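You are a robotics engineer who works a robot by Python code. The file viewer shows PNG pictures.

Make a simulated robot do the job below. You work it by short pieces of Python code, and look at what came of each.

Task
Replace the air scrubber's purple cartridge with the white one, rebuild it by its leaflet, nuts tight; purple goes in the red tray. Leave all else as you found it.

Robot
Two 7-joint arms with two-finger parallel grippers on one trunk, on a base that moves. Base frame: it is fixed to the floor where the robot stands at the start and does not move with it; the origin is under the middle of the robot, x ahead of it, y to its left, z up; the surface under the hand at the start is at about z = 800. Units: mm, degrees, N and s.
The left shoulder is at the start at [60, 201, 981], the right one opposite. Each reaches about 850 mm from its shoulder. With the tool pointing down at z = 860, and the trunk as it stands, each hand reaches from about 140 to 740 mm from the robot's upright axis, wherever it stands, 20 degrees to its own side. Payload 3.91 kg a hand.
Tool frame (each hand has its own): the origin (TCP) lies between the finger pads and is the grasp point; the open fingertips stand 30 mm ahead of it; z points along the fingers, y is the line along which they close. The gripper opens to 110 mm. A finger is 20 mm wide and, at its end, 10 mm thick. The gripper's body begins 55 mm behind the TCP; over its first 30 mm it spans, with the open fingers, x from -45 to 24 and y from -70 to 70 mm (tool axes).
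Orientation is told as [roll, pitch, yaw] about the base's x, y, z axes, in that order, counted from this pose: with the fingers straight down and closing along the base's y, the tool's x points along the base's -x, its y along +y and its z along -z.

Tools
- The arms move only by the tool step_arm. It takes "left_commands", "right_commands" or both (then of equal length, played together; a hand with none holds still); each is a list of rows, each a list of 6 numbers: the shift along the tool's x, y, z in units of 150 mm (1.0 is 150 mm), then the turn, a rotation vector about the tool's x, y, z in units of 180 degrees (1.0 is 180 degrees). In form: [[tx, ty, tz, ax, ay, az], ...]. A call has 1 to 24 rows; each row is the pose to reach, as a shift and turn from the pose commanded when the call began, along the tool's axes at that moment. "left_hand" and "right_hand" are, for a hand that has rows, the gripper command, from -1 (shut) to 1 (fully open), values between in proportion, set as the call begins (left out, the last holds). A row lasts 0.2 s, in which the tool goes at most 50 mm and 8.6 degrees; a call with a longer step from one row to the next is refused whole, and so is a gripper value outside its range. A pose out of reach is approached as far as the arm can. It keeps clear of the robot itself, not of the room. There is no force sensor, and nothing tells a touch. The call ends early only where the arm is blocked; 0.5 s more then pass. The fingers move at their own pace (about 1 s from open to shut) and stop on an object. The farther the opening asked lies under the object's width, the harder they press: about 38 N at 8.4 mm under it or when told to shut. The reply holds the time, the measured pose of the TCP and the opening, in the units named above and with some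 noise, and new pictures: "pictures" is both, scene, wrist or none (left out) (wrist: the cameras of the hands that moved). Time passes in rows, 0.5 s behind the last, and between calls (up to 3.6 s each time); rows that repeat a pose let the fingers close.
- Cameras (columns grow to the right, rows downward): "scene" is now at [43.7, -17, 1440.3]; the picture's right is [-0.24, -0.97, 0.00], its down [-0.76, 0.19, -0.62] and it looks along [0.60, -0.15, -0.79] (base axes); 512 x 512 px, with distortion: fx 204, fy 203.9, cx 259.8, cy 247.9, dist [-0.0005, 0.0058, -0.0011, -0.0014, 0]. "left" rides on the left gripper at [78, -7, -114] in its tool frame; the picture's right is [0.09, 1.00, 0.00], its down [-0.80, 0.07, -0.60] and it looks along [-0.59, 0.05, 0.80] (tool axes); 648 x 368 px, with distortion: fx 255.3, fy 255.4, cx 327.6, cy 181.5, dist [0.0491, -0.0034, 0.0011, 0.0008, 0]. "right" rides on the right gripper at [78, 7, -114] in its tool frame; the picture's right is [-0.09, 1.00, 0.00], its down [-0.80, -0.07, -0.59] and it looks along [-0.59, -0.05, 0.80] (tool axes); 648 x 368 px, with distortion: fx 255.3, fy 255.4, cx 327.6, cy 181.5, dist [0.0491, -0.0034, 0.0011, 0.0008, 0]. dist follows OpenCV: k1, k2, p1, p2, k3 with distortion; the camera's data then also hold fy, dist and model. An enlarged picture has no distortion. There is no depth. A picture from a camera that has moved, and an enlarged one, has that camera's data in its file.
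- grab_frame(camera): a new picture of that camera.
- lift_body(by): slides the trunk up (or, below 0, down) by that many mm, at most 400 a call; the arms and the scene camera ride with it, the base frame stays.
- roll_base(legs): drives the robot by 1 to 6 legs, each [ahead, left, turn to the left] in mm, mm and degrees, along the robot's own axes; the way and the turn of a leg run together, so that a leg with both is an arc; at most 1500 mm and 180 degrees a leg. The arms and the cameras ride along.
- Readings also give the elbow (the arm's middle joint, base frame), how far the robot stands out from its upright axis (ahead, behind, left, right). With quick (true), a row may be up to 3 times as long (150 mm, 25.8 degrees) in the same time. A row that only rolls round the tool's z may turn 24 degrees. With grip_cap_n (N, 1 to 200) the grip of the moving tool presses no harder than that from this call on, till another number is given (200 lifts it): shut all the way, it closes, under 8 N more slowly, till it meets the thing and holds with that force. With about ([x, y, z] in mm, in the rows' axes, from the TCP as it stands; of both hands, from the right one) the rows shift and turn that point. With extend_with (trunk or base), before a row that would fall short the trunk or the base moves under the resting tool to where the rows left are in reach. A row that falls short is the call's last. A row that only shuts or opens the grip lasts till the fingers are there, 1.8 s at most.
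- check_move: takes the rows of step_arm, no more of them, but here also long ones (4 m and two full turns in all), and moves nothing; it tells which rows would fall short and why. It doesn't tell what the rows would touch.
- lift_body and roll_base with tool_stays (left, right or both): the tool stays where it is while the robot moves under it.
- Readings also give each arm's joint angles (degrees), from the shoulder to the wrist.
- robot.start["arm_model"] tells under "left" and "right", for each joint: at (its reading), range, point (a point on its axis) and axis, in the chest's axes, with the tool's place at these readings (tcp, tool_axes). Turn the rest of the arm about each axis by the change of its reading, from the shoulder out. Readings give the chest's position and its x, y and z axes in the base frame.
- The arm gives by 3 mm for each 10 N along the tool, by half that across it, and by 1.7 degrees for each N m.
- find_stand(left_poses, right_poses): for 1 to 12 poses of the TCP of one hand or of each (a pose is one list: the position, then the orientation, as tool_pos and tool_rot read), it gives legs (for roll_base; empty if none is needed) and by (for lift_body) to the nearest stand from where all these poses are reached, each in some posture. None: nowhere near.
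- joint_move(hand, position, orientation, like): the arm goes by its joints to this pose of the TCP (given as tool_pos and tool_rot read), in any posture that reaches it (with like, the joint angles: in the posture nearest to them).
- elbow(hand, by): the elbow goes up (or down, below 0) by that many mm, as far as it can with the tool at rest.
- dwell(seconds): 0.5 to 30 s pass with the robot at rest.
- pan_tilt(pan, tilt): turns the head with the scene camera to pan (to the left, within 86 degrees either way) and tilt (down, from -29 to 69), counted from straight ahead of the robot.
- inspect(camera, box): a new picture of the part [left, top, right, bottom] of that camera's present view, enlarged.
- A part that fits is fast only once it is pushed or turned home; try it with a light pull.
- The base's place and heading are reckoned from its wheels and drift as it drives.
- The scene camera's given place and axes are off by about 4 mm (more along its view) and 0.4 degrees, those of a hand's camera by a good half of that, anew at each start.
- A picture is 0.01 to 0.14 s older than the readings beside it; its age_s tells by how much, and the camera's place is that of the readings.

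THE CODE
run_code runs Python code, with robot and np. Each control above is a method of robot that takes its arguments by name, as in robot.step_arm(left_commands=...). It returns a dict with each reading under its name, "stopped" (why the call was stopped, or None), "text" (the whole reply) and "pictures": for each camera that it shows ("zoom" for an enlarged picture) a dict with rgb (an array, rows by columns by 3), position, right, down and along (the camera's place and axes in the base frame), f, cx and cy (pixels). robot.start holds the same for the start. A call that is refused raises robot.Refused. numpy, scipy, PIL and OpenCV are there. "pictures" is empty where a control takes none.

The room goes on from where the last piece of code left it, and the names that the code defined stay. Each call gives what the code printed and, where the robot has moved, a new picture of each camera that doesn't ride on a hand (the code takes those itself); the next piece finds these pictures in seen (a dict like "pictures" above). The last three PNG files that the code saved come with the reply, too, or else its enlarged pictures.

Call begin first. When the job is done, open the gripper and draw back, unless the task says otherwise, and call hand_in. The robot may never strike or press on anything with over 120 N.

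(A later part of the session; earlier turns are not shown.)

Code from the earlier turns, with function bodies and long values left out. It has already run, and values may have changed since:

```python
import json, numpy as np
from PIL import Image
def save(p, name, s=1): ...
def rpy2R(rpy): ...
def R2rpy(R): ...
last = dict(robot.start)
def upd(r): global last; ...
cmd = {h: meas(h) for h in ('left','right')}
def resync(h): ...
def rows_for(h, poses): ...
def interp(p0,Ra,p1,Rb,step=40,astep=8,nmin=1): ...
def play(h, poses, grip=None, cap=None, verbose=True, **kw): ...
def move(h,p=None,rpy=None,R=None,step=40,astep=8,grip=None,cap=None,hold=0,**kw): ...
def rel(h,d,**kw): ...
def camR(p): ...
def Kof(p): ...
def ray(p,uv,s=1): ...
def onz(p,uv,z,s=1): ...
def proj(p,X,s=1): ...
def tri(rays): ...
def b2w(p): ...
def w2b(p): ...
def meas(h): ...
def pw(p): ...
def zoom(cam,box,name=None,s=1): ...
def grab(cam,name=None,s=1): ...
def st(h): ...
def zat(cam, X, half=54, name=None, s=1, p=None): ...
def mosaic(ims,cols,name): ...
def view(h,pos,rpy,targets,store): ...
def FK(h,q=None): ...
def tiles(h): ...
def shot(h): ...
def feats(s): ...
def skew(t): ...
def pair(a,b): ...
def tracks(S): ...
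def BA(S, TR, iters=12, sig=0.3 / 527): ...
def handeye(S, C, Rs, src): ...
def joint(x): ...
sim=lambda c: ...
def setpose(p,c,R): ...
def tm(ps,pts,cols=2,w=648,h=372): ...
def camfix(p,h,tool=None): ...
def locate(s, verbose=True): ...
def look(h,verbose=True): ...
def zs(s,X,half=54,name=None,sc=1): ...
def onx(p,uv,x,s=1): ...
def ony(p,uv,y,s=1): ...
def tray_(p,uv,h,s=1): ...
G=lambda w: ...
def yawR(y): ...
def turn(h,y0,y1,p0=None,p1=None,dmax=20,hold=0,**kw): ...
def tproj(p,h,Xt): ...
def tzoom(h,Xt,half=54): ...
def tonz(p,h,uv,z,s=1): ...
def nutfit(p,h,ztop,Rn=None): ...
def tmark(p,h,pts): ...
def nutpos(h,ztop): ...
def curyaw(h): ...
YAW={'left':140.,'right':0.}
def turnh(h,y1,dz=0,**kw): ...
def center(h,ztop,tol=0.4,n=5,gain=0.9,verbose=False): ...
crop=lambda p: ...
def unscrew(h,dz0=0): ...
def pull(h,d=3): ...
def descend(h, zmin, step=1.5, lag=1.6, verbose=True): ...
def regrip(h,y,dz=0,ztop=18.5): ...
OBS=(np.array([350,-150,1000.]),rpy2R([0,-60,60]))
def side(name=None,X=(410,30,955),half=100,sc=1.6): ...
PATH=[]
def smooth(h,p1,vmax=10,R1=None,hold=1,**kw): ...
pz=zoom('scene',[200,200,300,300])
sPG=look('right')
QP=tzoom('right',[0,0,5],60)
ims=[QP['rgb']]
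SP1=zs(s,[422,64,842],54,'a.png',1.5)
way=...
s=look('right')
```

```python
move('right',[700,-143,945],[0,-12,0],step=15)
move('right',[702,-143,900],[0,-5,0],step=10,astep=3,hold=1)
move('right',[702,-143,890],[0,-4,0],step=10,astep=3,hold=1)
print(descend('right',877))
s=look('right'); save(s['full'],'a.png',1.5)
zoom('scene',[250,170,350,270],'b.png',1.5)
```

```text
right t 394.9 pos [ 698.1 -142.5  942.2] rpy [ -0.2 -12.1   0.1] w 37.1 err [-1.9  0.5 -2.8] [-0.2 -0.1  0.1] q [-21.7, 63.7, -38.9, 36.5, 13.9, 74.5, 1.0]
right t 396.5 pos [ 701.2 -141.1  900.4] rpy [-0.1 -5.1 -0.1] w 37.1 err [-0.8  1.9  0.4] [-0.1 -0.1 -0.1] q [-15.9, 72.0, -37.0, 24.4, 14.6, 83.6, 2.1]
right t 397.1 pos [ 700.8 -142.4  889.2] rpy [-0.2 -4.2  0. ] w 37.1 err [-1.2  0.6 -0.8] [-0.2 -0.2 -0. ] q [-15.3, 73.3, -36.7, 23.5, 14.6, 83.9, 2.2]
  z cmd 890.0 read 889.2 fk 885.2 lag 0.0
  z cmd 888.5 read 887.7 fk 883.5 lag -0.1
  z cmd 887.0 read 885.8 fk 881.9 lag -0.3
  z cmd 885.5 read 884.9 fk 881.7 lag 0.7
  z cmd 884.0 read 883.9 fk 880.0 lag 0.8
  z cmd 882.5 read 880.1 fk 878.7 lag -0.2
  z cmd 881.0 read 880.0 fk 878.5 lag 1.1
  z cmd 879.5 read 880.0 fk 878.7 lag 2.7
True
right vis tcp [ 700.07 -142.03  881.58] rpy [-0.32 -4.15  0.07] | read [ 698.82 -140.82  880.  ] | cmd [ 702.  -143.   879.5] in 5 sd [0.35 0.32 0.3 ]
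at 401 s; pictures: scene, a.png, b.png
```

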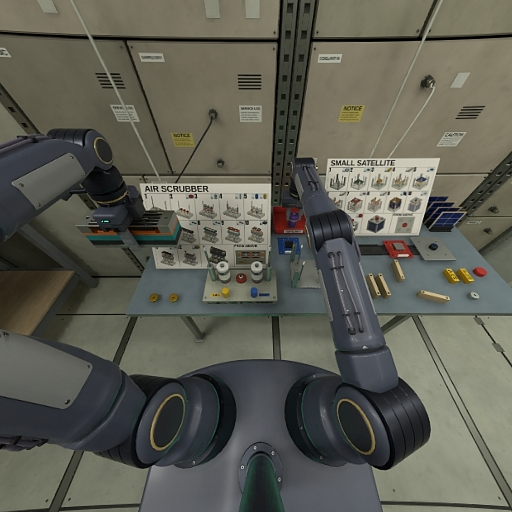

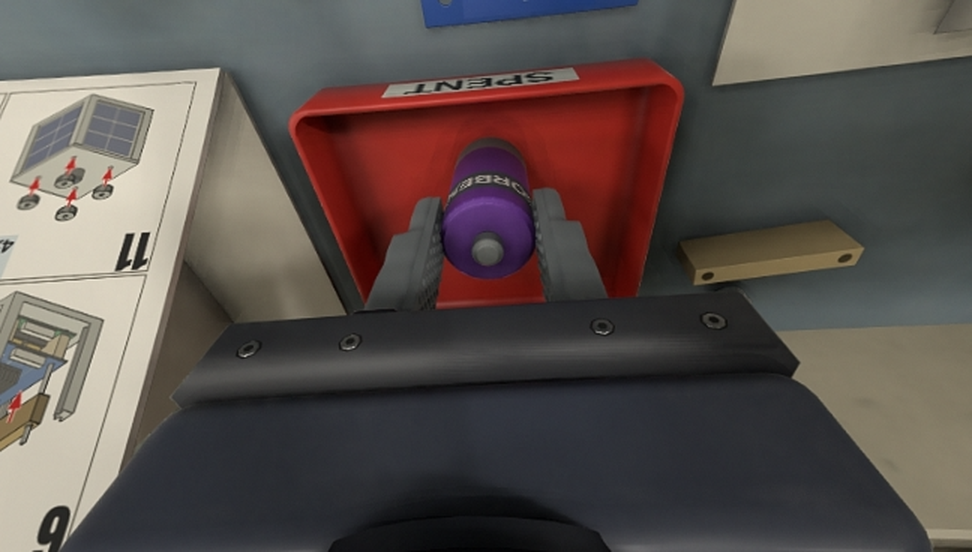

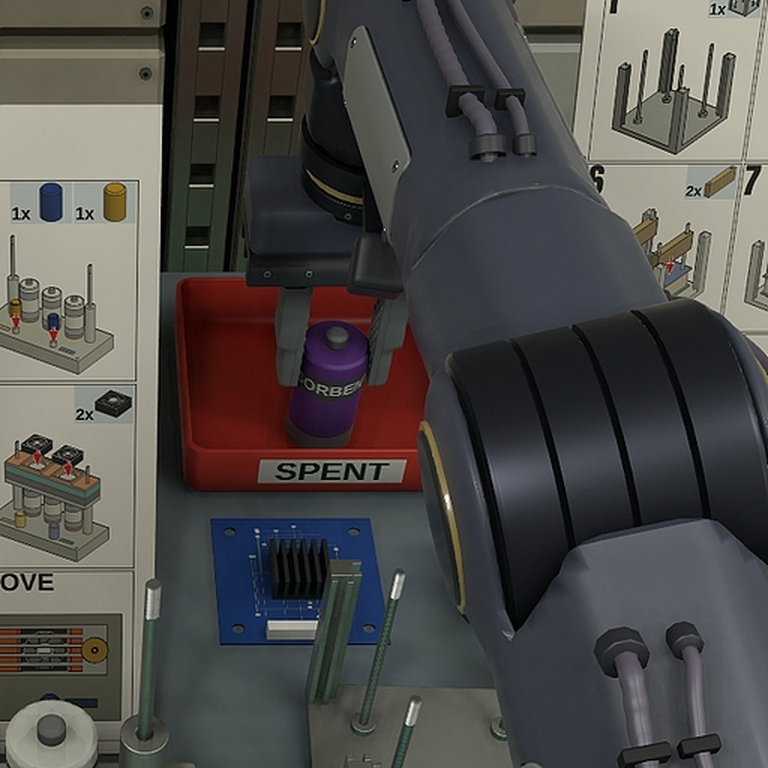

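```python
rel('right',[0,0,2],hold=1)
move('right',grip=G(64),hold=5)
move('right',[690,-143,935],[0,-9,0],step=12,astep=3)
move('right',[620,-190,990],[0,0,0],step=25)
move('right',[579,-222,980],[0,0,90],step=25,grip=G(56),hold=1)
move('right',[579,-222,935],[0,0,90],step=15,hold=2)
s=look('right'); save(s['full'],'a.png',1.5); q=tzoom('right',[0,0,55],60); Image.fromarray(tmark(q,'right',[[0,0,s['vis'][0][2]-878.5]])).save('b.png')
zoom('scene',[250,170,350,270],'c.png',1.5)
```

```text
right t 401.9 pos [ 699.  -140.7  880. ] rpy [-0.2 -4.   0. ] w 37.1 err [-3.   2.3 -1.5] [-0.2 -0.  -0. ] q [-15.3, 73.5, -36.6, 24.3, 14.5, 83.0, 2.2]
right t 403.9 pos [ 699.6 -141.8  881.7] rpy [-0.2 -4.   0. ] w 64.1 err [-2.4  1.2  0.2] [-0.2 -0.  -0. ] q [-15.4, 73.5, -36.6, 24.5, 14.5, 82.9, 2.2]
right t 405.3 pos [ 688.3 -141.3  934.8] rpy [-0.2 -9.1  0.1] w 64.1 err [-1.7  1.7 -0.2] [-0.2 -0.1  0.1] q [-21.2, 64.1, -37.5, 36.6, 12.9, 76.8, 1.3]
right t 406.8 pos [ 618.4 -186.9  989.7] rpy [-0.2  0.   0.1] w 64.1 err [-1.6  3.1 -0.3] [-0.2 -0.   0.1] q [-24.1, 52.8, -40.9, 47.5, 11.4, 86.3, -3.9]
right t 409.7 pos [ 577.5 -219.9  978.8] rpy [ 0.   0.2 90. ] w 56.2 err [-1.5  2.1 -1.2] [-0.2 -0.   0. ] q [-18.3, 41.0, -24.2, 63.2, -4.7, 78.2, -89.5]
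right t 410.8 pos [ 577.6 -221.2  933. ] rpy [ 0.1  0.2 89.9] w 56.2 err [-1.4  0.8 -2. ] [-0.2  0.1 -0.1] q [-16.8, 43.0, -23.5, 68.0, -4.7, 71.2, -89.2]
right vis tcp [ 576.61 -219.46  932.95] rpy [ 0.09  0.09 90.17] | read [ 577.58 -221.2   933.  ] | cmd [ 579. -222.  935.] in 4 sd [0.5  0.35 0.17]
at 411 s; pictures: scene, a.png, b.png, c.png
```

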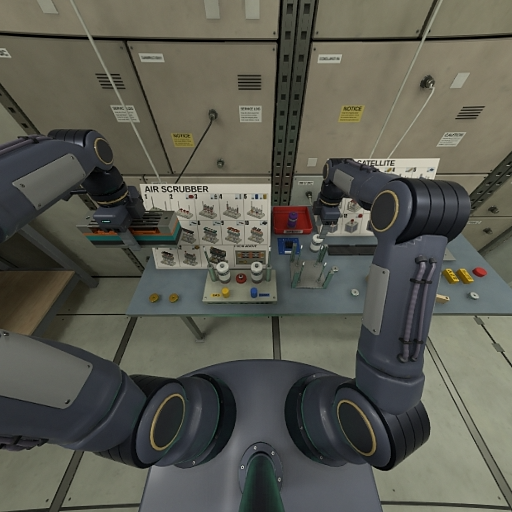

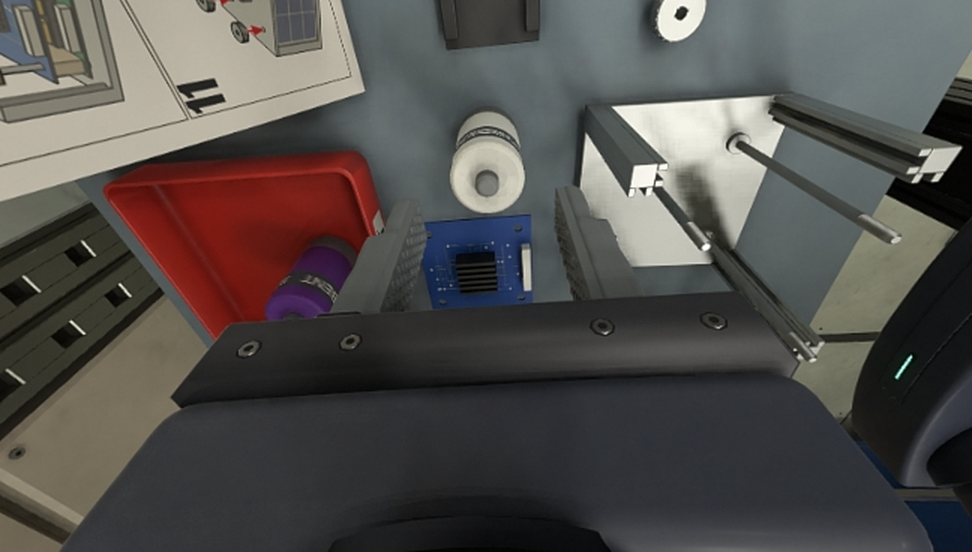

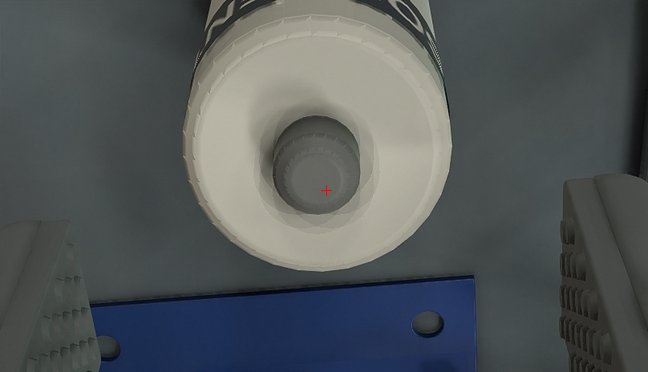

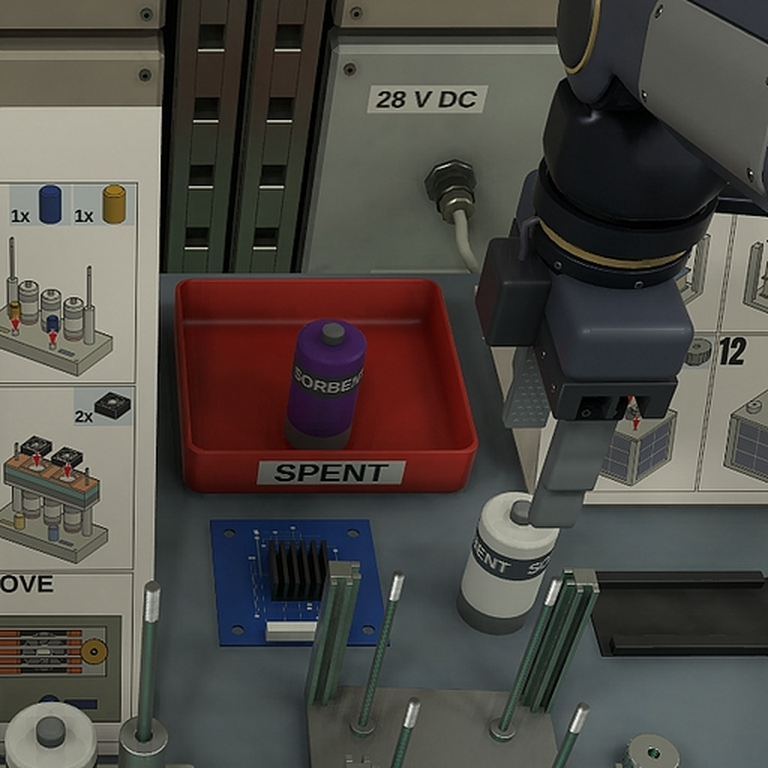

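```python
o=tonz(q,'right',(316,174),54.5); print(o); d=cmd['right'][1]@np.array([o[0],o[1],0]); print(d)
print('purple nub in tool when gripped',tonz(QP,'right',(324,225),0.2))
move('right',np.array([579,-222,900])+0.7*d,step=12,hold=1)
rel('right',[0,0,-19.3],step=7,hold=2)
q=tzoom('right',[0,0,5],60); mosaic([tmark(q,'right',[[0,0,0.2]]),grab('right')['rgb']],2,'a.png')
```

```text
[ 2.34 -1.08 54.5 ]
[ 1.08 -2.34  0.  ]
purple nub in tool when gripped [-1.08 -0.51  0.2 ]
right t 411.8 pos [ 578.9 -221.9  899.4] rpy [ 0.1  0.2 89.9] w 56.2 err [-0.8  1.8 -0.6] [-0.2  0.1 -0.1] q [-15.2, 45.3, -23.0, 70.3, -4.5, 66.2, -89.4]
right t 413.1 pos [ 577.6 -223.2  878.5] rpy [ 0.1  0.2 89.9] w 56.2 err [-2.1  0.4 -2.2] [-0.2  0.1 -0.1] q [-14.4, 46.5, -22.6, 71.9, -4.5, 63.3, -89.5]
at 413 s; pictures: scene, a.png
```

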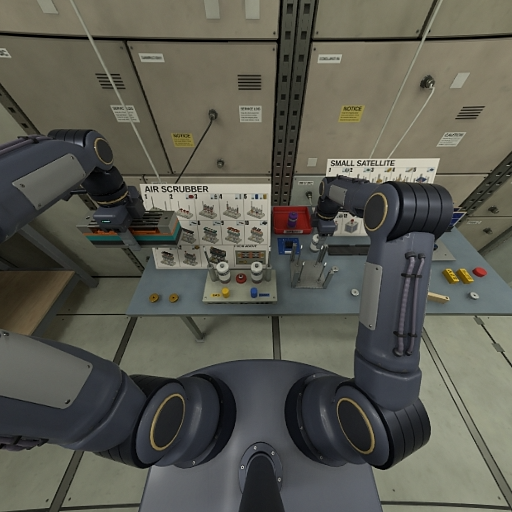

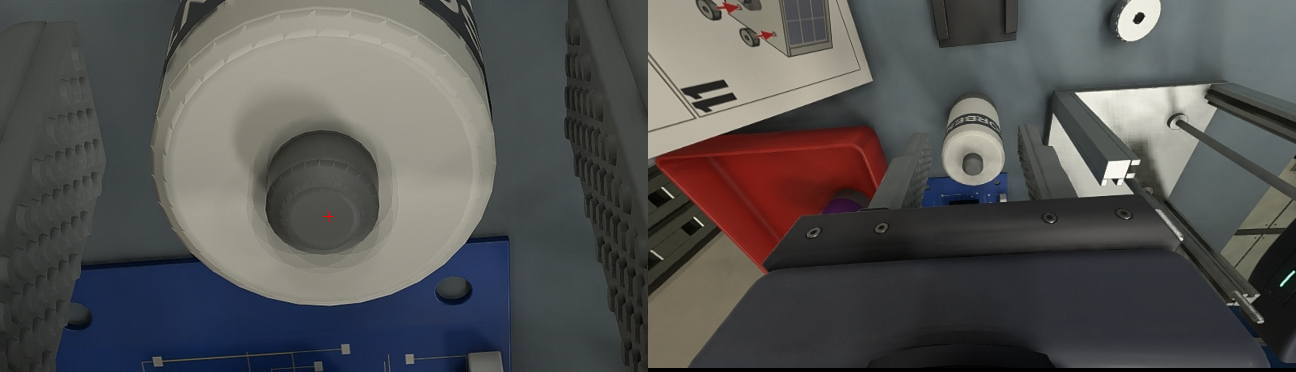

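```python
move('right',grip=-1,cap=30,hold=5)
rel('right',[0,0,20],step=5,hold=1); q1=tzoom('right',[0,0,5],60)
move('right',[579,-222,1020],step=20)
move('right',[470,-150,1112],step=25)
move('right',[424,62.3,1112],step=25)
move('right',[424,62.3,1030],step=20,hold=1)
s=look('right'); SP2=zs(s,[422,64,842],54); q2=tzoom('right',[0,0,5],60); sH=s
mosaic([tmark(q1,'right',[[0,0,0.2]]),tmark(q2,'right',[[0,0,0.2]]),SP2['rgb'],SP1['rgb']],2,'a.png')
```

```text
right t 415.3 pos [ 577.2 -223.1  878.8] rpy [-0.3  0.3 89.9] w 36.9 err [-2.5  0.6 -1.9] [-0.3 -0.3 -0.1] q [-14.6, 46.3, -22.7, 72.3, -4.6, 62.9, -89.3]
right t 416.5 pos [ 578.1 -221.8  899.2] rpy [ 0.   0.2 90. ] w 36.9 err [-1.6  1.8 -1.5] [-0.2  0.   0. ] q [-15.9, 45.2, -24.1, 70.7, -3.8, 66.1, -89.9]
right t 418.3 pos [ 576.4 -219.5 1020. ] rpy [ 0.   0.2 90. ] w 36.9 err [-2.6  2.5  0. ] [-0.2  0.   0. ] q [-18.9, 39.7, -23.3, 58.1, -5.7, 84.7, -88.9]
right t 420.3 pos [ 467.4 -148.9 1111.4] rpy [ 0.   0.2 90. ] w 36.9 err [-2.6  1.1 -0.6] [-0.2  0.   0. ] q [-37.7, 23.2, -23.6, 71.6, -10.5, 92.3, -74.5]
right t 423.3 pos [ 423.8   63.8 1109.8] rpy [ 0.  -0.2 89.9] w 36.9 err [-0.2  1.5 -2.2] [ 0.2 -0.  -0.1] q [-54.3, 37.8, -17.5, 62.1, -4.8, 94.1, -50.6]
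right t 424.9 pos [ 422.5   63.7 1028.5] rpy [ 0.  -0.2 90. ] w 36.9 err [-1.5  1.4 -1.5] [ 0.2 -0.   0. ] q [-53.9, 38.5, -18.4, 76.1, -4.3, 79.2, -50.6]
right vis tcp [ 422.33   63.64 1028.64] rpy [-0.03 -0.18 89.95] | read [ 422.46   63.68 1028.5 ] | cmd [ 424.    62.3 1030. ] in 92 sd [0.29 0.26 0.15]
at 425 s; pictures: scene, a.png
```

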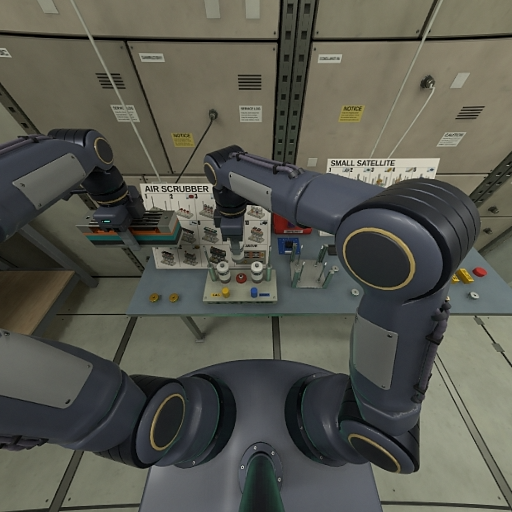

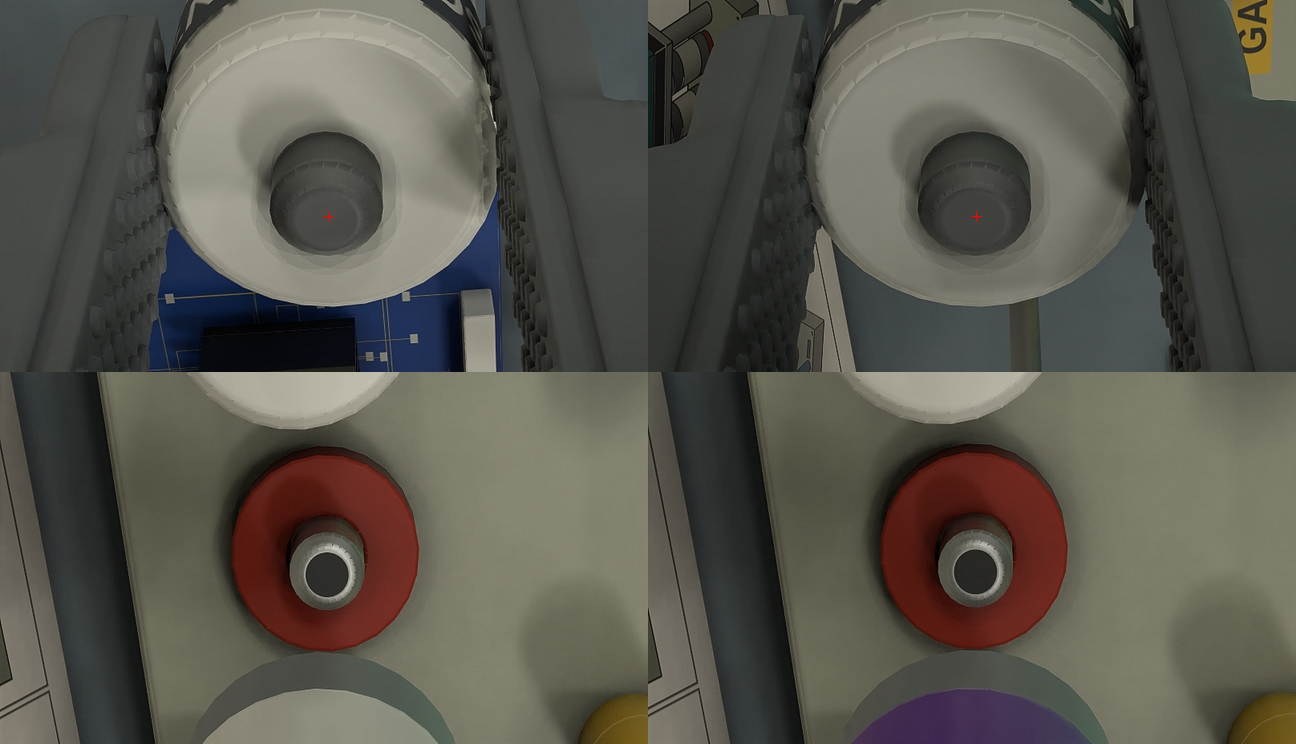

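```python
move('right',[423.6,62.6,960],R=rpy2R([0,0.15,90]),step=15,hold=1); s=look('right')
move('right',[423.6,62.6,934],step=8,hold=1); s=look('right')
print(descend('right',910,step=2,lag=3.0))
s=look('right'); q=tzoom('right',[0,0,5],60); Image.fromarray(tmark(q,'right',[[0,0,0.2]])).save('a.png')
zoom('scene',[200,220,285,305],'b.png',1.5)
```

```text
right t 426.2 pos [422.5  63.8 956.6] rpy [-0.  -0.1 89.9] w 36.9 err [-1.1  1.2 -3.4] [ 0.2 -0.  -0.1] q [-51.9, 41.7, -17.6, 84.6, -4.6, 67.4, -50.4]
right vis tcp [422.07  62.82 957.39] rpy [-0.03 -0.06 89.91] | read [422.52  63.81 956.6 ] | cmd [423.6  62.6 960. ] in 67 sd [0.3  0.23 0.16]
right t 427.4 pos [422.1  62.8 931.8] rpy [-0.  -0.1 89.9] w 36.9 err [-1.5  0.2 -2.2] [ 0.2 -0.  -0.1] q [-51.0, 43.4, -17.2, 86.8, -4.6, 63.3, -50.3]
right vis tcp [421.93  63.26 932.46] rpy [-0.04 -0.08 89.89] | read [422.06  62.78 931.8 ] | cmd [423.6  62.6 934. ] in 43 sd [0.34 0.3  0.21]
  z cmd 934.0 read 931.8 fk 928.8 lag 0.0
  z cmd 932.0 read 929.3 fk 927.1 lag -0.1
  z cmd 930.0 read 928.5 fk 924.5 lag 0.2
  z cmd 928.0 read 927.6 fk 923.6 lag 1.3
  z cmd 926.0 read 924.1 fk 920.4 lag -0.0
  z cmd 924.0 read 923.3 fk 918.8 lag 0.8
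  z cmd 922.0 read 920.5 fk 917.1 lag 0.5
  z cmd 920.0 read 917.4 fk 914.5 lag -0.3
  z cmd 918.0 read 917.6 fk 913.8 lag 1.5
  z cmd 916.0 read 917.5 fk 913.4 lag 3.2
True
right vis tcp [421.69  63.5  917.19] rpy [-0.03  0.4  89.89] | read [422.1   63.22 917.5 ] | cmd [423.6  62.6 916. ] in 47 sd [0.32 0.3  0.23]
at 432 s; pictures: scene, a.png, b.png
```

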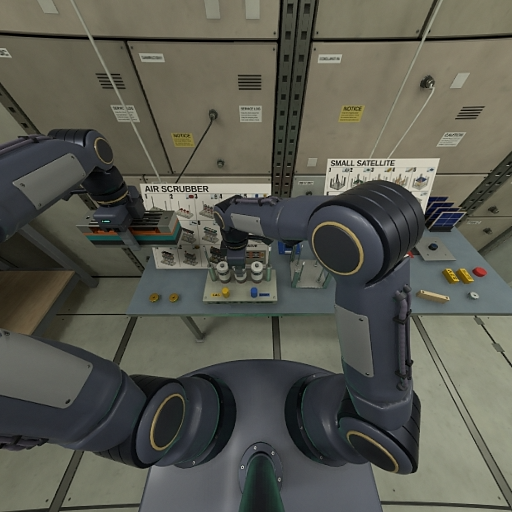

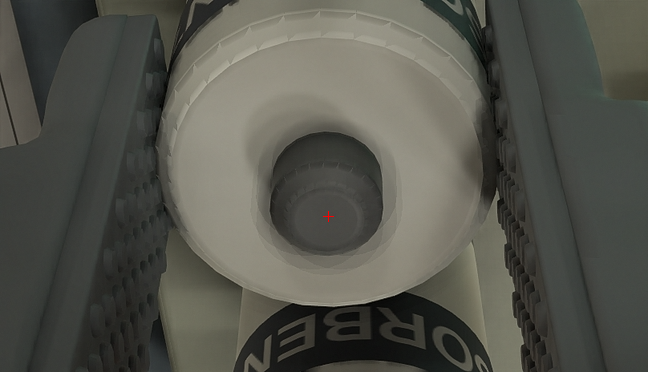

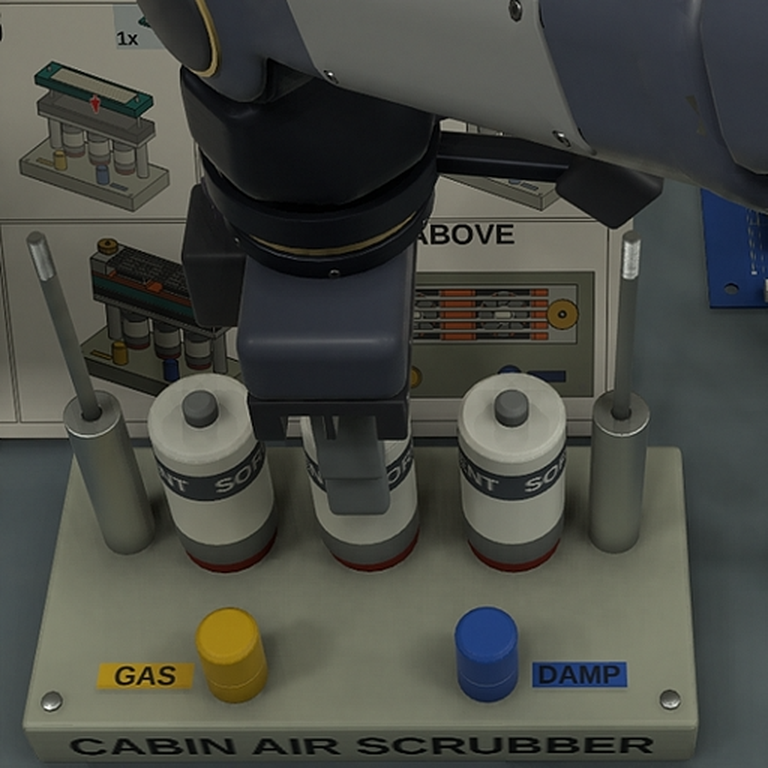

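```python
rel('right',[0,0,-2],hold=2); print(FK('right'))
rel('right',[0,0,4.5],hold=1)
move('right',grip=G(60),hold=4)
move('right',[423.6,62.6,960],step=10); move('right',[423.6,62.6,1050],step=25,hold=1)
s=look('right'); P4=zs(s,[422,64,905],60); print(onz(P4,(0,0),915)); 
move('right',[423.6,62.6,1085]); move('right',[380,-120,1090],[0,0,90],grip=1)
move('right',[350,-150,1085],R=OBS[1]); move('right',OBS[0],R=OBS[1],hold=2)
p=side(X=(422,64,900),half=60)
mosaic([P4['rgb'],p['rgb'][::-1,::-1]],2,'a.png')
zoom('scene',[200,220,285,305],'b.png',1.5)
```

```text
right t 432.7 pos [422.1  63.1 917.5] rpy [ 0.   0.3 89.8] w 36.9 err [-1.5  0.5  3.5] [-0.1  0.  -0.2] q [-50.6, 44.8, -17.0, 87.8, -4.9, 61.2, -50.1]
[422.64  62.21 912.97]
right t 433.4 pos [422.2  63.2 917.7] rpy [ 0.1  0.3 89.8] w 36.9 err [-1.4  0.6 -0.8] [-0.1  0.1 -0.2] q [-50.6, 44.6, -17.0, 87.8, -4.9, 61.4, -50.1]
right t 434.9 pos [422.3  63.1 917.8] rpy [ 0.1  0.4 89.9] w 59.5 err [-1.3  0.5 -0.7] [-0.2  0.1 -0.1] q [-50.6, 44.7, -17.0, 87.7, -4.9, 61.5, -50.1]
right t 436.3 pos [422.2  64.2 958.1] rpy [ 0.1  0.4 89.9] w 59.5 err [-1.4  1.6 -1.9] [-0.2  0.1 -0.1] q [-52.5, 42.0, -18.1, 84.4, -4.4, 67.8, -50.3]
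right t 437.5 pos [ 420.7   64.3 1048.2] rpy [ 0.1  0.4 89.9] w 59.5 err [-2.9  1.7 -1.8] [-0.2  0.1 -0.1] q [-53.7, 38.1, -17.2, 73.0, -5.3, 83.2, -49.9]
right vis tcp [ 421.57   63.93 1048.96] rpy [ 0.12  0.39 89.89] | read [ 420.72   64.29 1048.2 ] | cmd [ 423.6   62.6 1050. ] in 93 sd [0.32 0.3  0.16]
[472.48  25.63 915.  ]
right t 438.2 pos [ 421.5   63.5 1084.2] rpy [ 0.   0.3 90. ] w 59.5 err [-2.1  0.9 -0.8] [-0.1  0.   0. ] q [-53.9, 37.5, -16.8, 67.3, -5.5, 89.5, -50.0]
right t 440.4 pos [ 378.5 -118.3 1088.5] rpy [-0.3 -0.1 90. ] w 109.5 err [-1.5  1.7 -1.5] [ 0.1 -0.3 -0. ] q [-49.0, 11.1, -22.3, 92.6, -13.8, 86.1, -61.2]
right t 442.6 pos [ 348.2 -148.4 1082. ] rpy [  0.4 -60.   59.5] w 109.5 err [-1.8  1.6 -3. ] [ 0.1  0.2 -0.2] q [-46.7, -23.5, -39.5, 125.4, 21.8, 43.0, -71.8]
right t 443.7 pos [ 346.7 -148.7 1000.1] rpy [ -0.4 -60.1  60.3] w 109.5 err [-3.3  1.3  0.1] [-0.  -0.2 -0. ] q [-61.4, -21.3, -64.5, 135.0, 31.2, 32.3, -94.8]
at 444 s; pictures: scene, a.png, b.png
```

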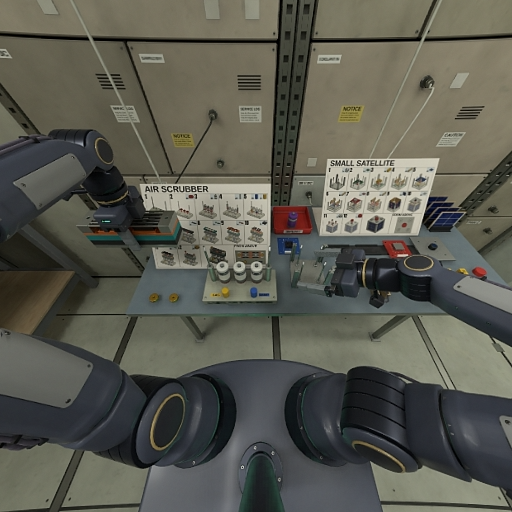

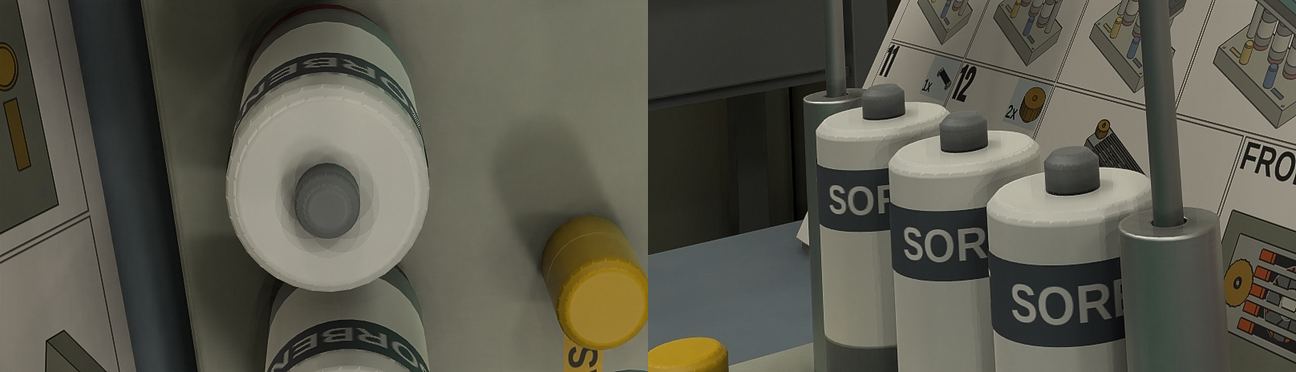

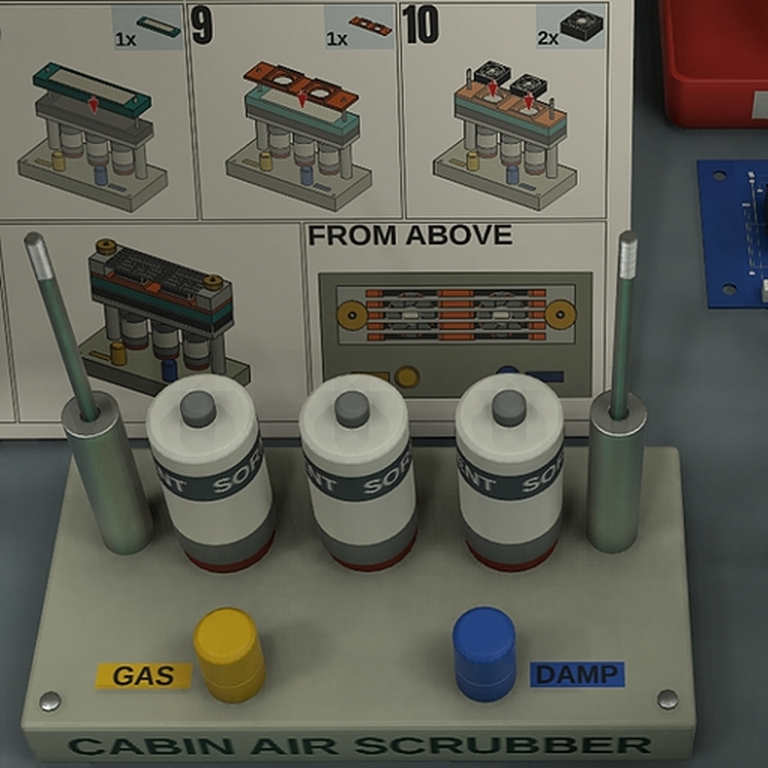

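```python
smooth('left',[422.6,63.6,1062],vmax=18)
smooth('left',[422.6,63.6,1040],vmax=5)
s=look('left'); print('fk',s['fk'])
a=side(X=(421.7,-28,1003),half=54); b=side(X=(422,156,1003),half=54); c=side(X=(410,30,1020),half=110)
mosaic([p['rgb'][::-1,::-1] for p in (a,PATH[-1]['side'],b,c)],2,'a.png')
mosaic([s['full']['rgb'],PATH[-1]['full']['rgb']],2,'b.png')
```

```text
left t 448.4 pos [ 420.9   63.9 1060.3] rpy [ -0.1   0.  -90.1] w 55.9 err [-1.7  0.3 -1.7] [-0.1  0.2 -0. ] q [-31.8, 22.3, 0.1, 85.6, -17.0, 83.4, -54.5]
left t 450.9 pos [ 421.2   64.4 1038.9] rpy [ -0.1   0.  -90.2] w 55.9 err [-1.4  0.8 -1.1] [-0.1  0.2 -0.1] q [-31.1, 22.9, -0.1, 88.7, -17.3, 79.5, -54.2]
left vis tcp [ 422.06   63.61 1038.09] rpy [ -0.08  -0.08 -90.08] | read [ 421.22   64.38 1038.9 ] | cmd [ 422.6   63.6 1040. ] in 30 sd [0.44 0.38 0.36]
fk [ 421.47   63.99 1033.63]
at 451 s; pictures: scene, a.png, b.png
```

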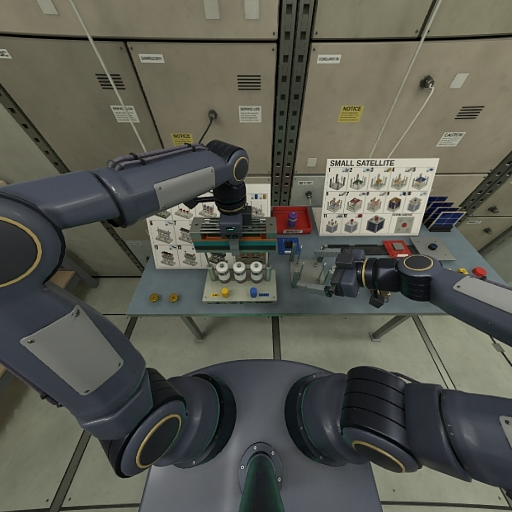

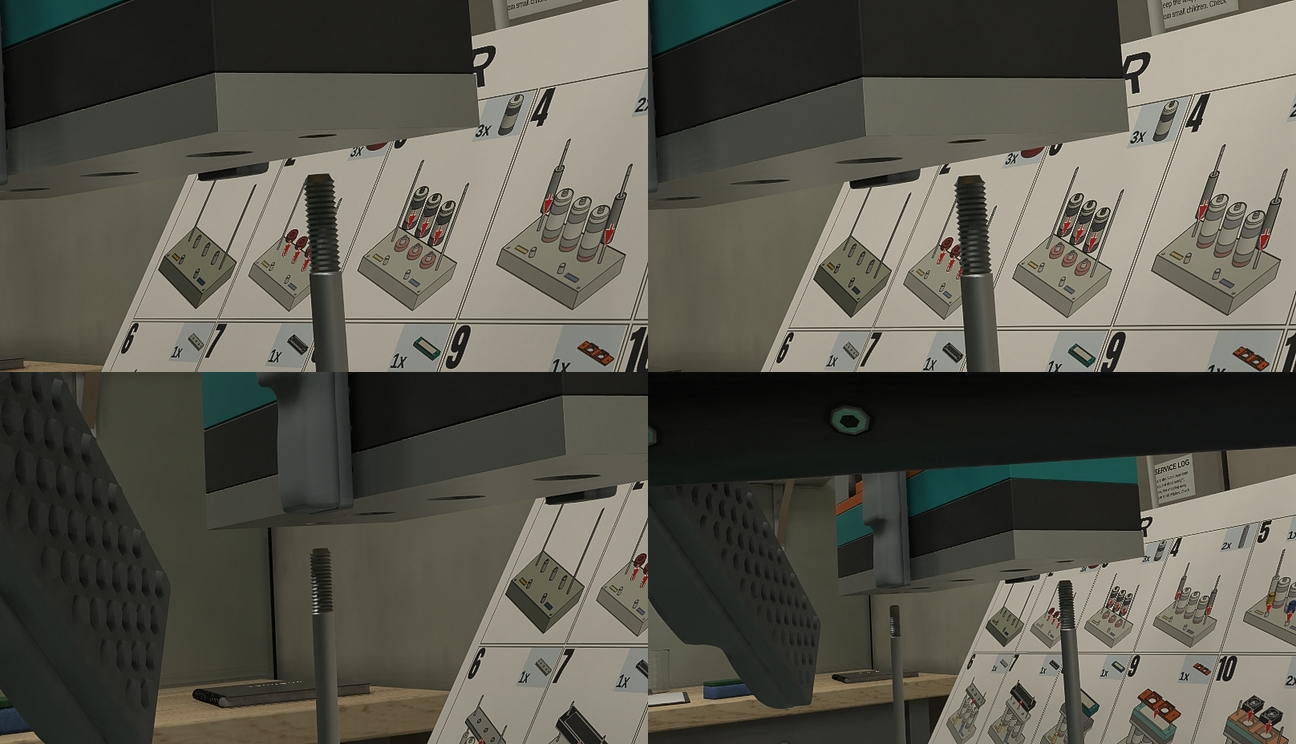

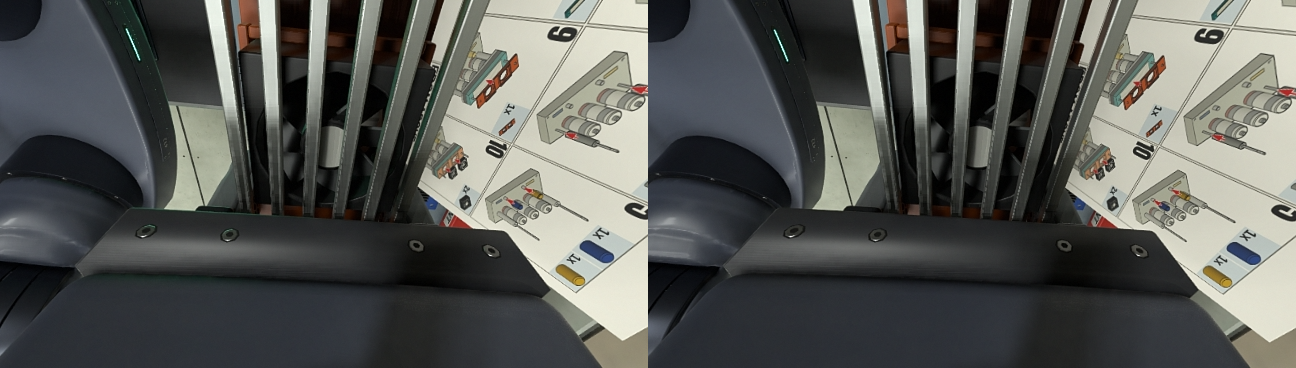

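```python
blocked=descend('left',1020,step=2,lag=2.8)
print(blocked); s=look('left')
a=side(X=(421.7,-28,1003),half=54); b=side(X=(422,156,1003),half=54)
mosaic([p['rgb'][::-1,::-1] for p in (a,b)],2,'a.png')
```

```text
z cmd 1040.0 read 1038.9 fk 1033.6 lag 0.0
  z cmd 1038.0 read 1036.2 fk 1031.0 lag -0.3
  z cmd 1036.0 read 1034.4 fk 1028.6 lag -0.3
  z cmd 1034.0 read 1032.8 fk 1027.3 lag 0.2
  z cmd 1032.0 read 1030.8 fk 1024.9 lag 0.0
  z cmd 1030.0 read 1027.3 fk 1022.4 lag -0.3
  z cmd 1028.0 read 1026.0 fk 1020.4 lag 0.1
  z cmd 1026.0 read 1024.6 fk 1018.5 lag 0.4
  z cmd 1024.0 read 1021.0 fk 1016.5 lag -0.3
  z cmd 1022.0 read 1019.7 fk 1014.5 lag 0.0
False
left vis tcp [ 421.75   64.21 1017.78] rpy [ -0.07  -0.01 -90.05] | read [ 421.74   64.15 1018.1 ] | cmd [ 422.6   63.6 1020. ] in 27 sd [0.4  0.37 0.32]
at 457 s; pictures: scene, a.png
```

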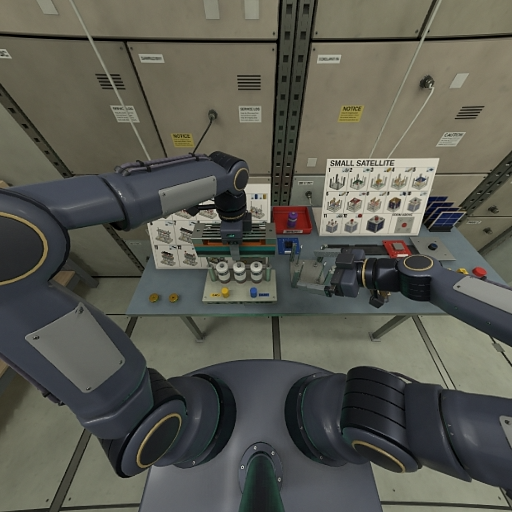

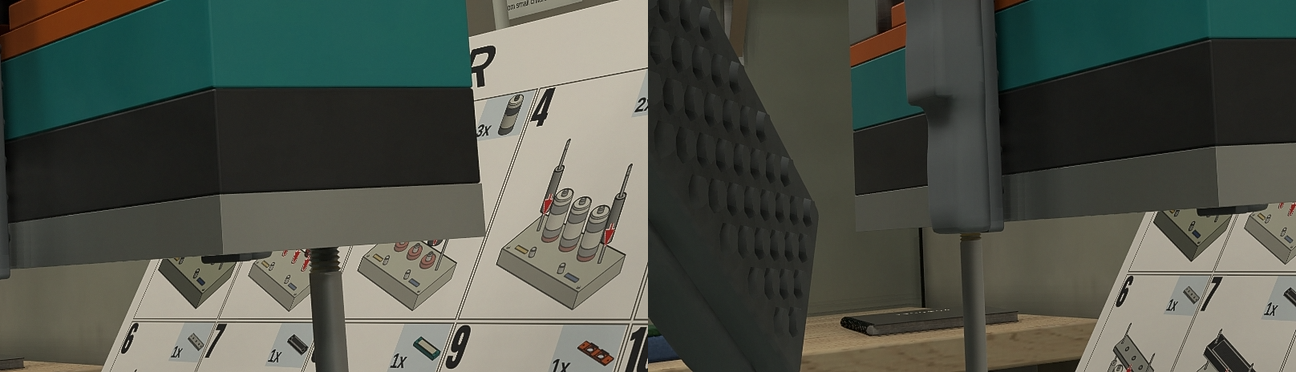

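```python
blocked=descend('left',975,step=2.5,lag=2.8,verbose=False); print(blocked); st('left')
ims=[side(X=(410,30,975),half=110)['rgb'][::-1,::-1]]
if not blocked:
    blocked=descend('left',950,step=2.5,lag=2.8,verbose=False); print(blocked); st('left')
    ims.append(side(X=(410,30,955),half=110)['rgb'][::-1,::-1])
if not blocked:
    blocked=descend('left',930,step=2,lag=3.5); print(blocked); st('left')
    ims.append(side(X=(410,30,955),half=110)['rgb'][::-1,::-1]); ims.append(side(X=(410,-10,915),half=54)['rgb'][::-1,::-1])
s=look('left'); print(s['fk'])
mosaic(ims,2,'a.png')
```

```text
False
left t 466.6 pos [421.5  64.5 973.1] rpy [ -0.1   0.  -90.1] w 55.9 err [-1.1  0.9 -1.9] [-0.1  0.2 -0. ] q [-28.9, 25.9, -0.8, 96.9, -18.6, 68.1, -53.2]
False
left t 471.7 pos [422.   65.2 948.3] rpy [  0.    0.1 -90.2] w 55.9 err [-0.6  1.6 -1.7] [ 0.   0.1 -0.1] q [-28.1, 27.4, -1.1, 99.5, -19.4, 63.8, -52.8]
  z cmd 950.0 read 948.3 fk 944.0 lag 0.0
  z cmd 948.0 read 946.3 fk 940.9 lag -0.3
  z cmd 946.0 read 943.4 fk 938.2 lag -0.3
  z cmd 944.0 read 942.3 fk 937.2 lag 0.6
  z cmd 942.0 read 939.9 fk 934.3 lag -0.0
  z cmd 940.0 read 938.4 fk 933.2 lag 0.7
  z cmd 938.0 read 935.8 fk 931.4 lag 0.5
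  z cmd 936.0 read 935.8 fk 931.0 lag 2.3
  z cmd 934.0 read 935.8 fk 931.6 lag 4.6
True
left t 475.5 pos [420.1  64.6 935.8] rpy [  0.    0.  -90.1] w 55.9 err [-2.5  1.   1.8] [-0.1  0.1 -0. ] q [-27.7, 28.6, -1.3, 100.4, -19.7, 61.6, -52.5]
left vis tcp [421.52  64.35 935.89] rpy [  0.15   0.02 -90.09] | read [420.08  64.58 935.8 ] | cmd [422.6  63.6 934. ] in 27 sd [0.37 0.33 0.27]
[421.04  64.86 931.6 ]
at 476 s; pictures: scene, a.png
```

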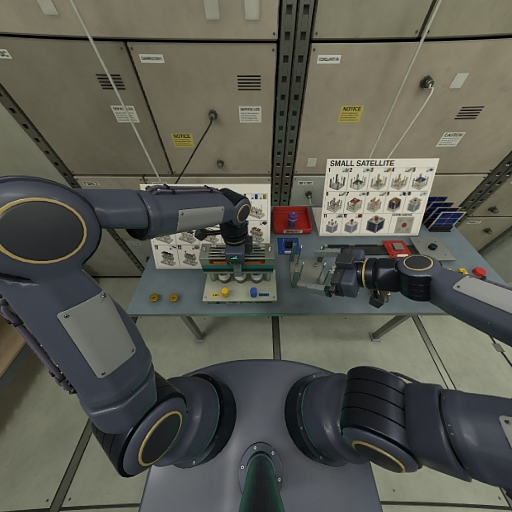

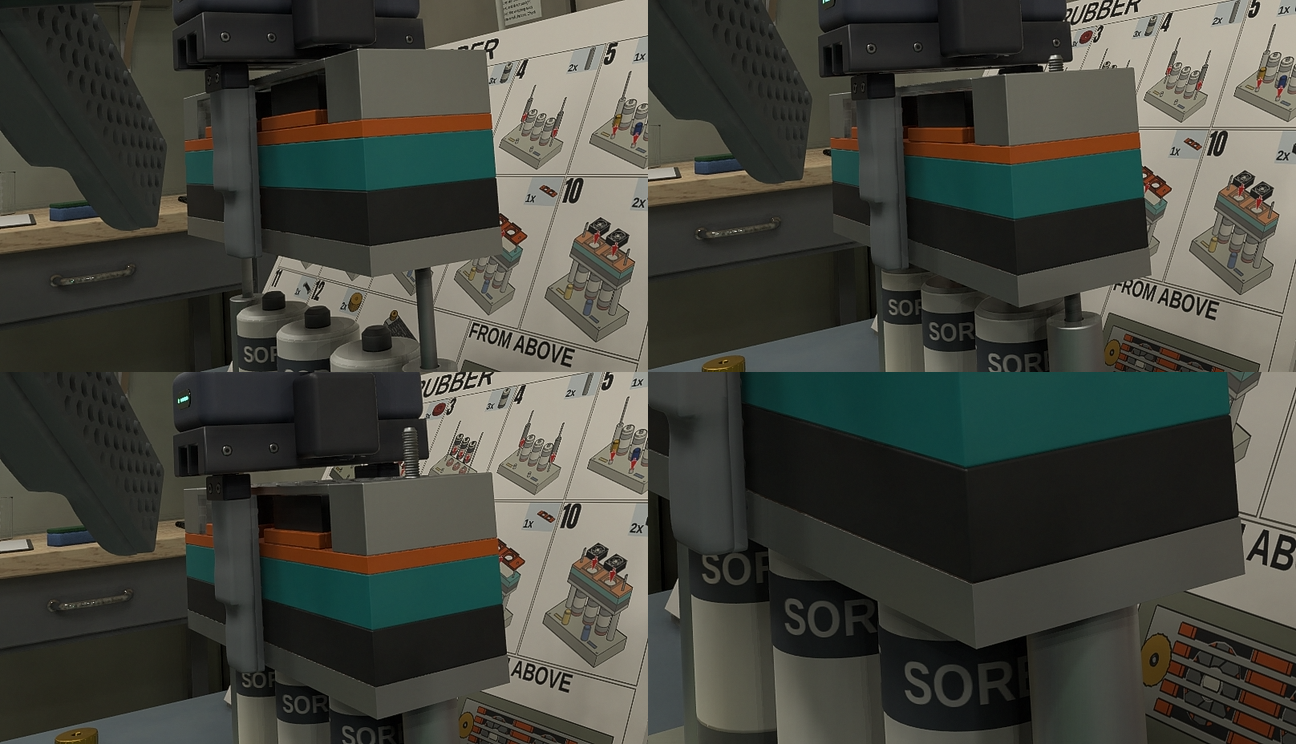

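```python
move('left',[422.9,63.4,937.8],hold=1)
move('left',grip=G(84),hold=4)
move('left',[422.9,63.4,1000],step=10); move('left',[422.9,63.4,1085],step=25)
p=side('a.png',X=(410,30,955),half=100)
YAW['left']=-90; move('left',R=yawR(-90)); turnh('left',0,dmax=20)
move('left',[380,285,1070],grip=G(50)); move('left',[365,285,880]); move('left',[365,285,850],step=15,hold=1)
x,p=nutpos('left',848-814.4); print(x); save(p,'b.png')
```

```text
left t 476.0 pos [421.2  64.5 936.1] rpy [ -0.1  -0.1 -90.1] w 55.9 err [-1.7  1.1 -1.7] [-0.2  0.2 -0. ] q [-27.7, 28.6, -1.2, 100.3, -19.6, 61.7, -52.5]
left t 477.6 pos [421.   64.1 935.6] rpy [ -0.3   0.  -90. ] w 83.7 err [-1.9  0.7 -2.2] [-0.1  0.4  0.1] q [-27.7, 28.8, -1.2, 100.3, -19.6, 61.7, -52.4]
left t 479.4 pos [422.4  63.2 999.9] rpy [ -0.2   0.  -90. ] w 83.7 err [-0.5 -0.2 -0.1] [-0.1  0.3  0.1] q [-29.2, 24.7, 0.2, 93.7, -18.2, 72.6, -53.4]
left t 480.7 pos [ 423.8   63.9 1083.1] rpy [ -0.3  -0.1 -90. ] w 83.7 err [ 0.9  0.5 -1.9] [-0.2  0.4  0. ] q [-31.4, 22.2, 1.8, 81.8, -17.2, 87.5, -54.4]
left t 481.0 pos [ 423.7   64.3 1083.2] rpy [ -0.3   0.  -90. ] w 83.7 err [ 0.8  0.9 -1.8] [-0.   0.3 -0. ] q [-31.4, 22.1, 1.8, 81.8, -17.3, 87.5, -54.5]
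left t 482.5 pos [ 423.7   63.7 1082.9] rpy [-0.2  0.2  0.1] w 83.7 err [ 0.8  0.3 -2.1] [-0.2  0.2  0.1] q [-43.3, 22.7, -15.0, 81.7, -11.6, 86.3, 31.0]
left t 484.1 pos [ 376.8  285.6 1069.7] rpy [-0.3  0.2  0.1] w 49.8 err [-3.2  0.6 -0.3] [-0.3  0.2  0.1] q [-27.3, 1.5, -24.4, 95.3, -19.2, 84.8, 5.1]
left t 485.6 pos [365.5 283.9 877.2] rpy [0.  0.4 0.1] w 49.8 err [ 0.5 -1.1 -2.8] [-0.   0.4  0.1] q [-16.6, 15.0, -28.5, 118.8, -17.7, 45.8, 1.5]
left t 486.6 pos [364.3 284.2 848.7] rpy [-0.1  0.2  0.3] w 49.8 err [-0.7 -0.8 -1.3] [-0.1  0.2  0.3] q [-16.0, 19.4, -30.6, 120.4, -15.5, 39.5, -0.9]
[ 1.22  0.74 14.09]
at 487 s; pictures: scene, a.png, b.png
```

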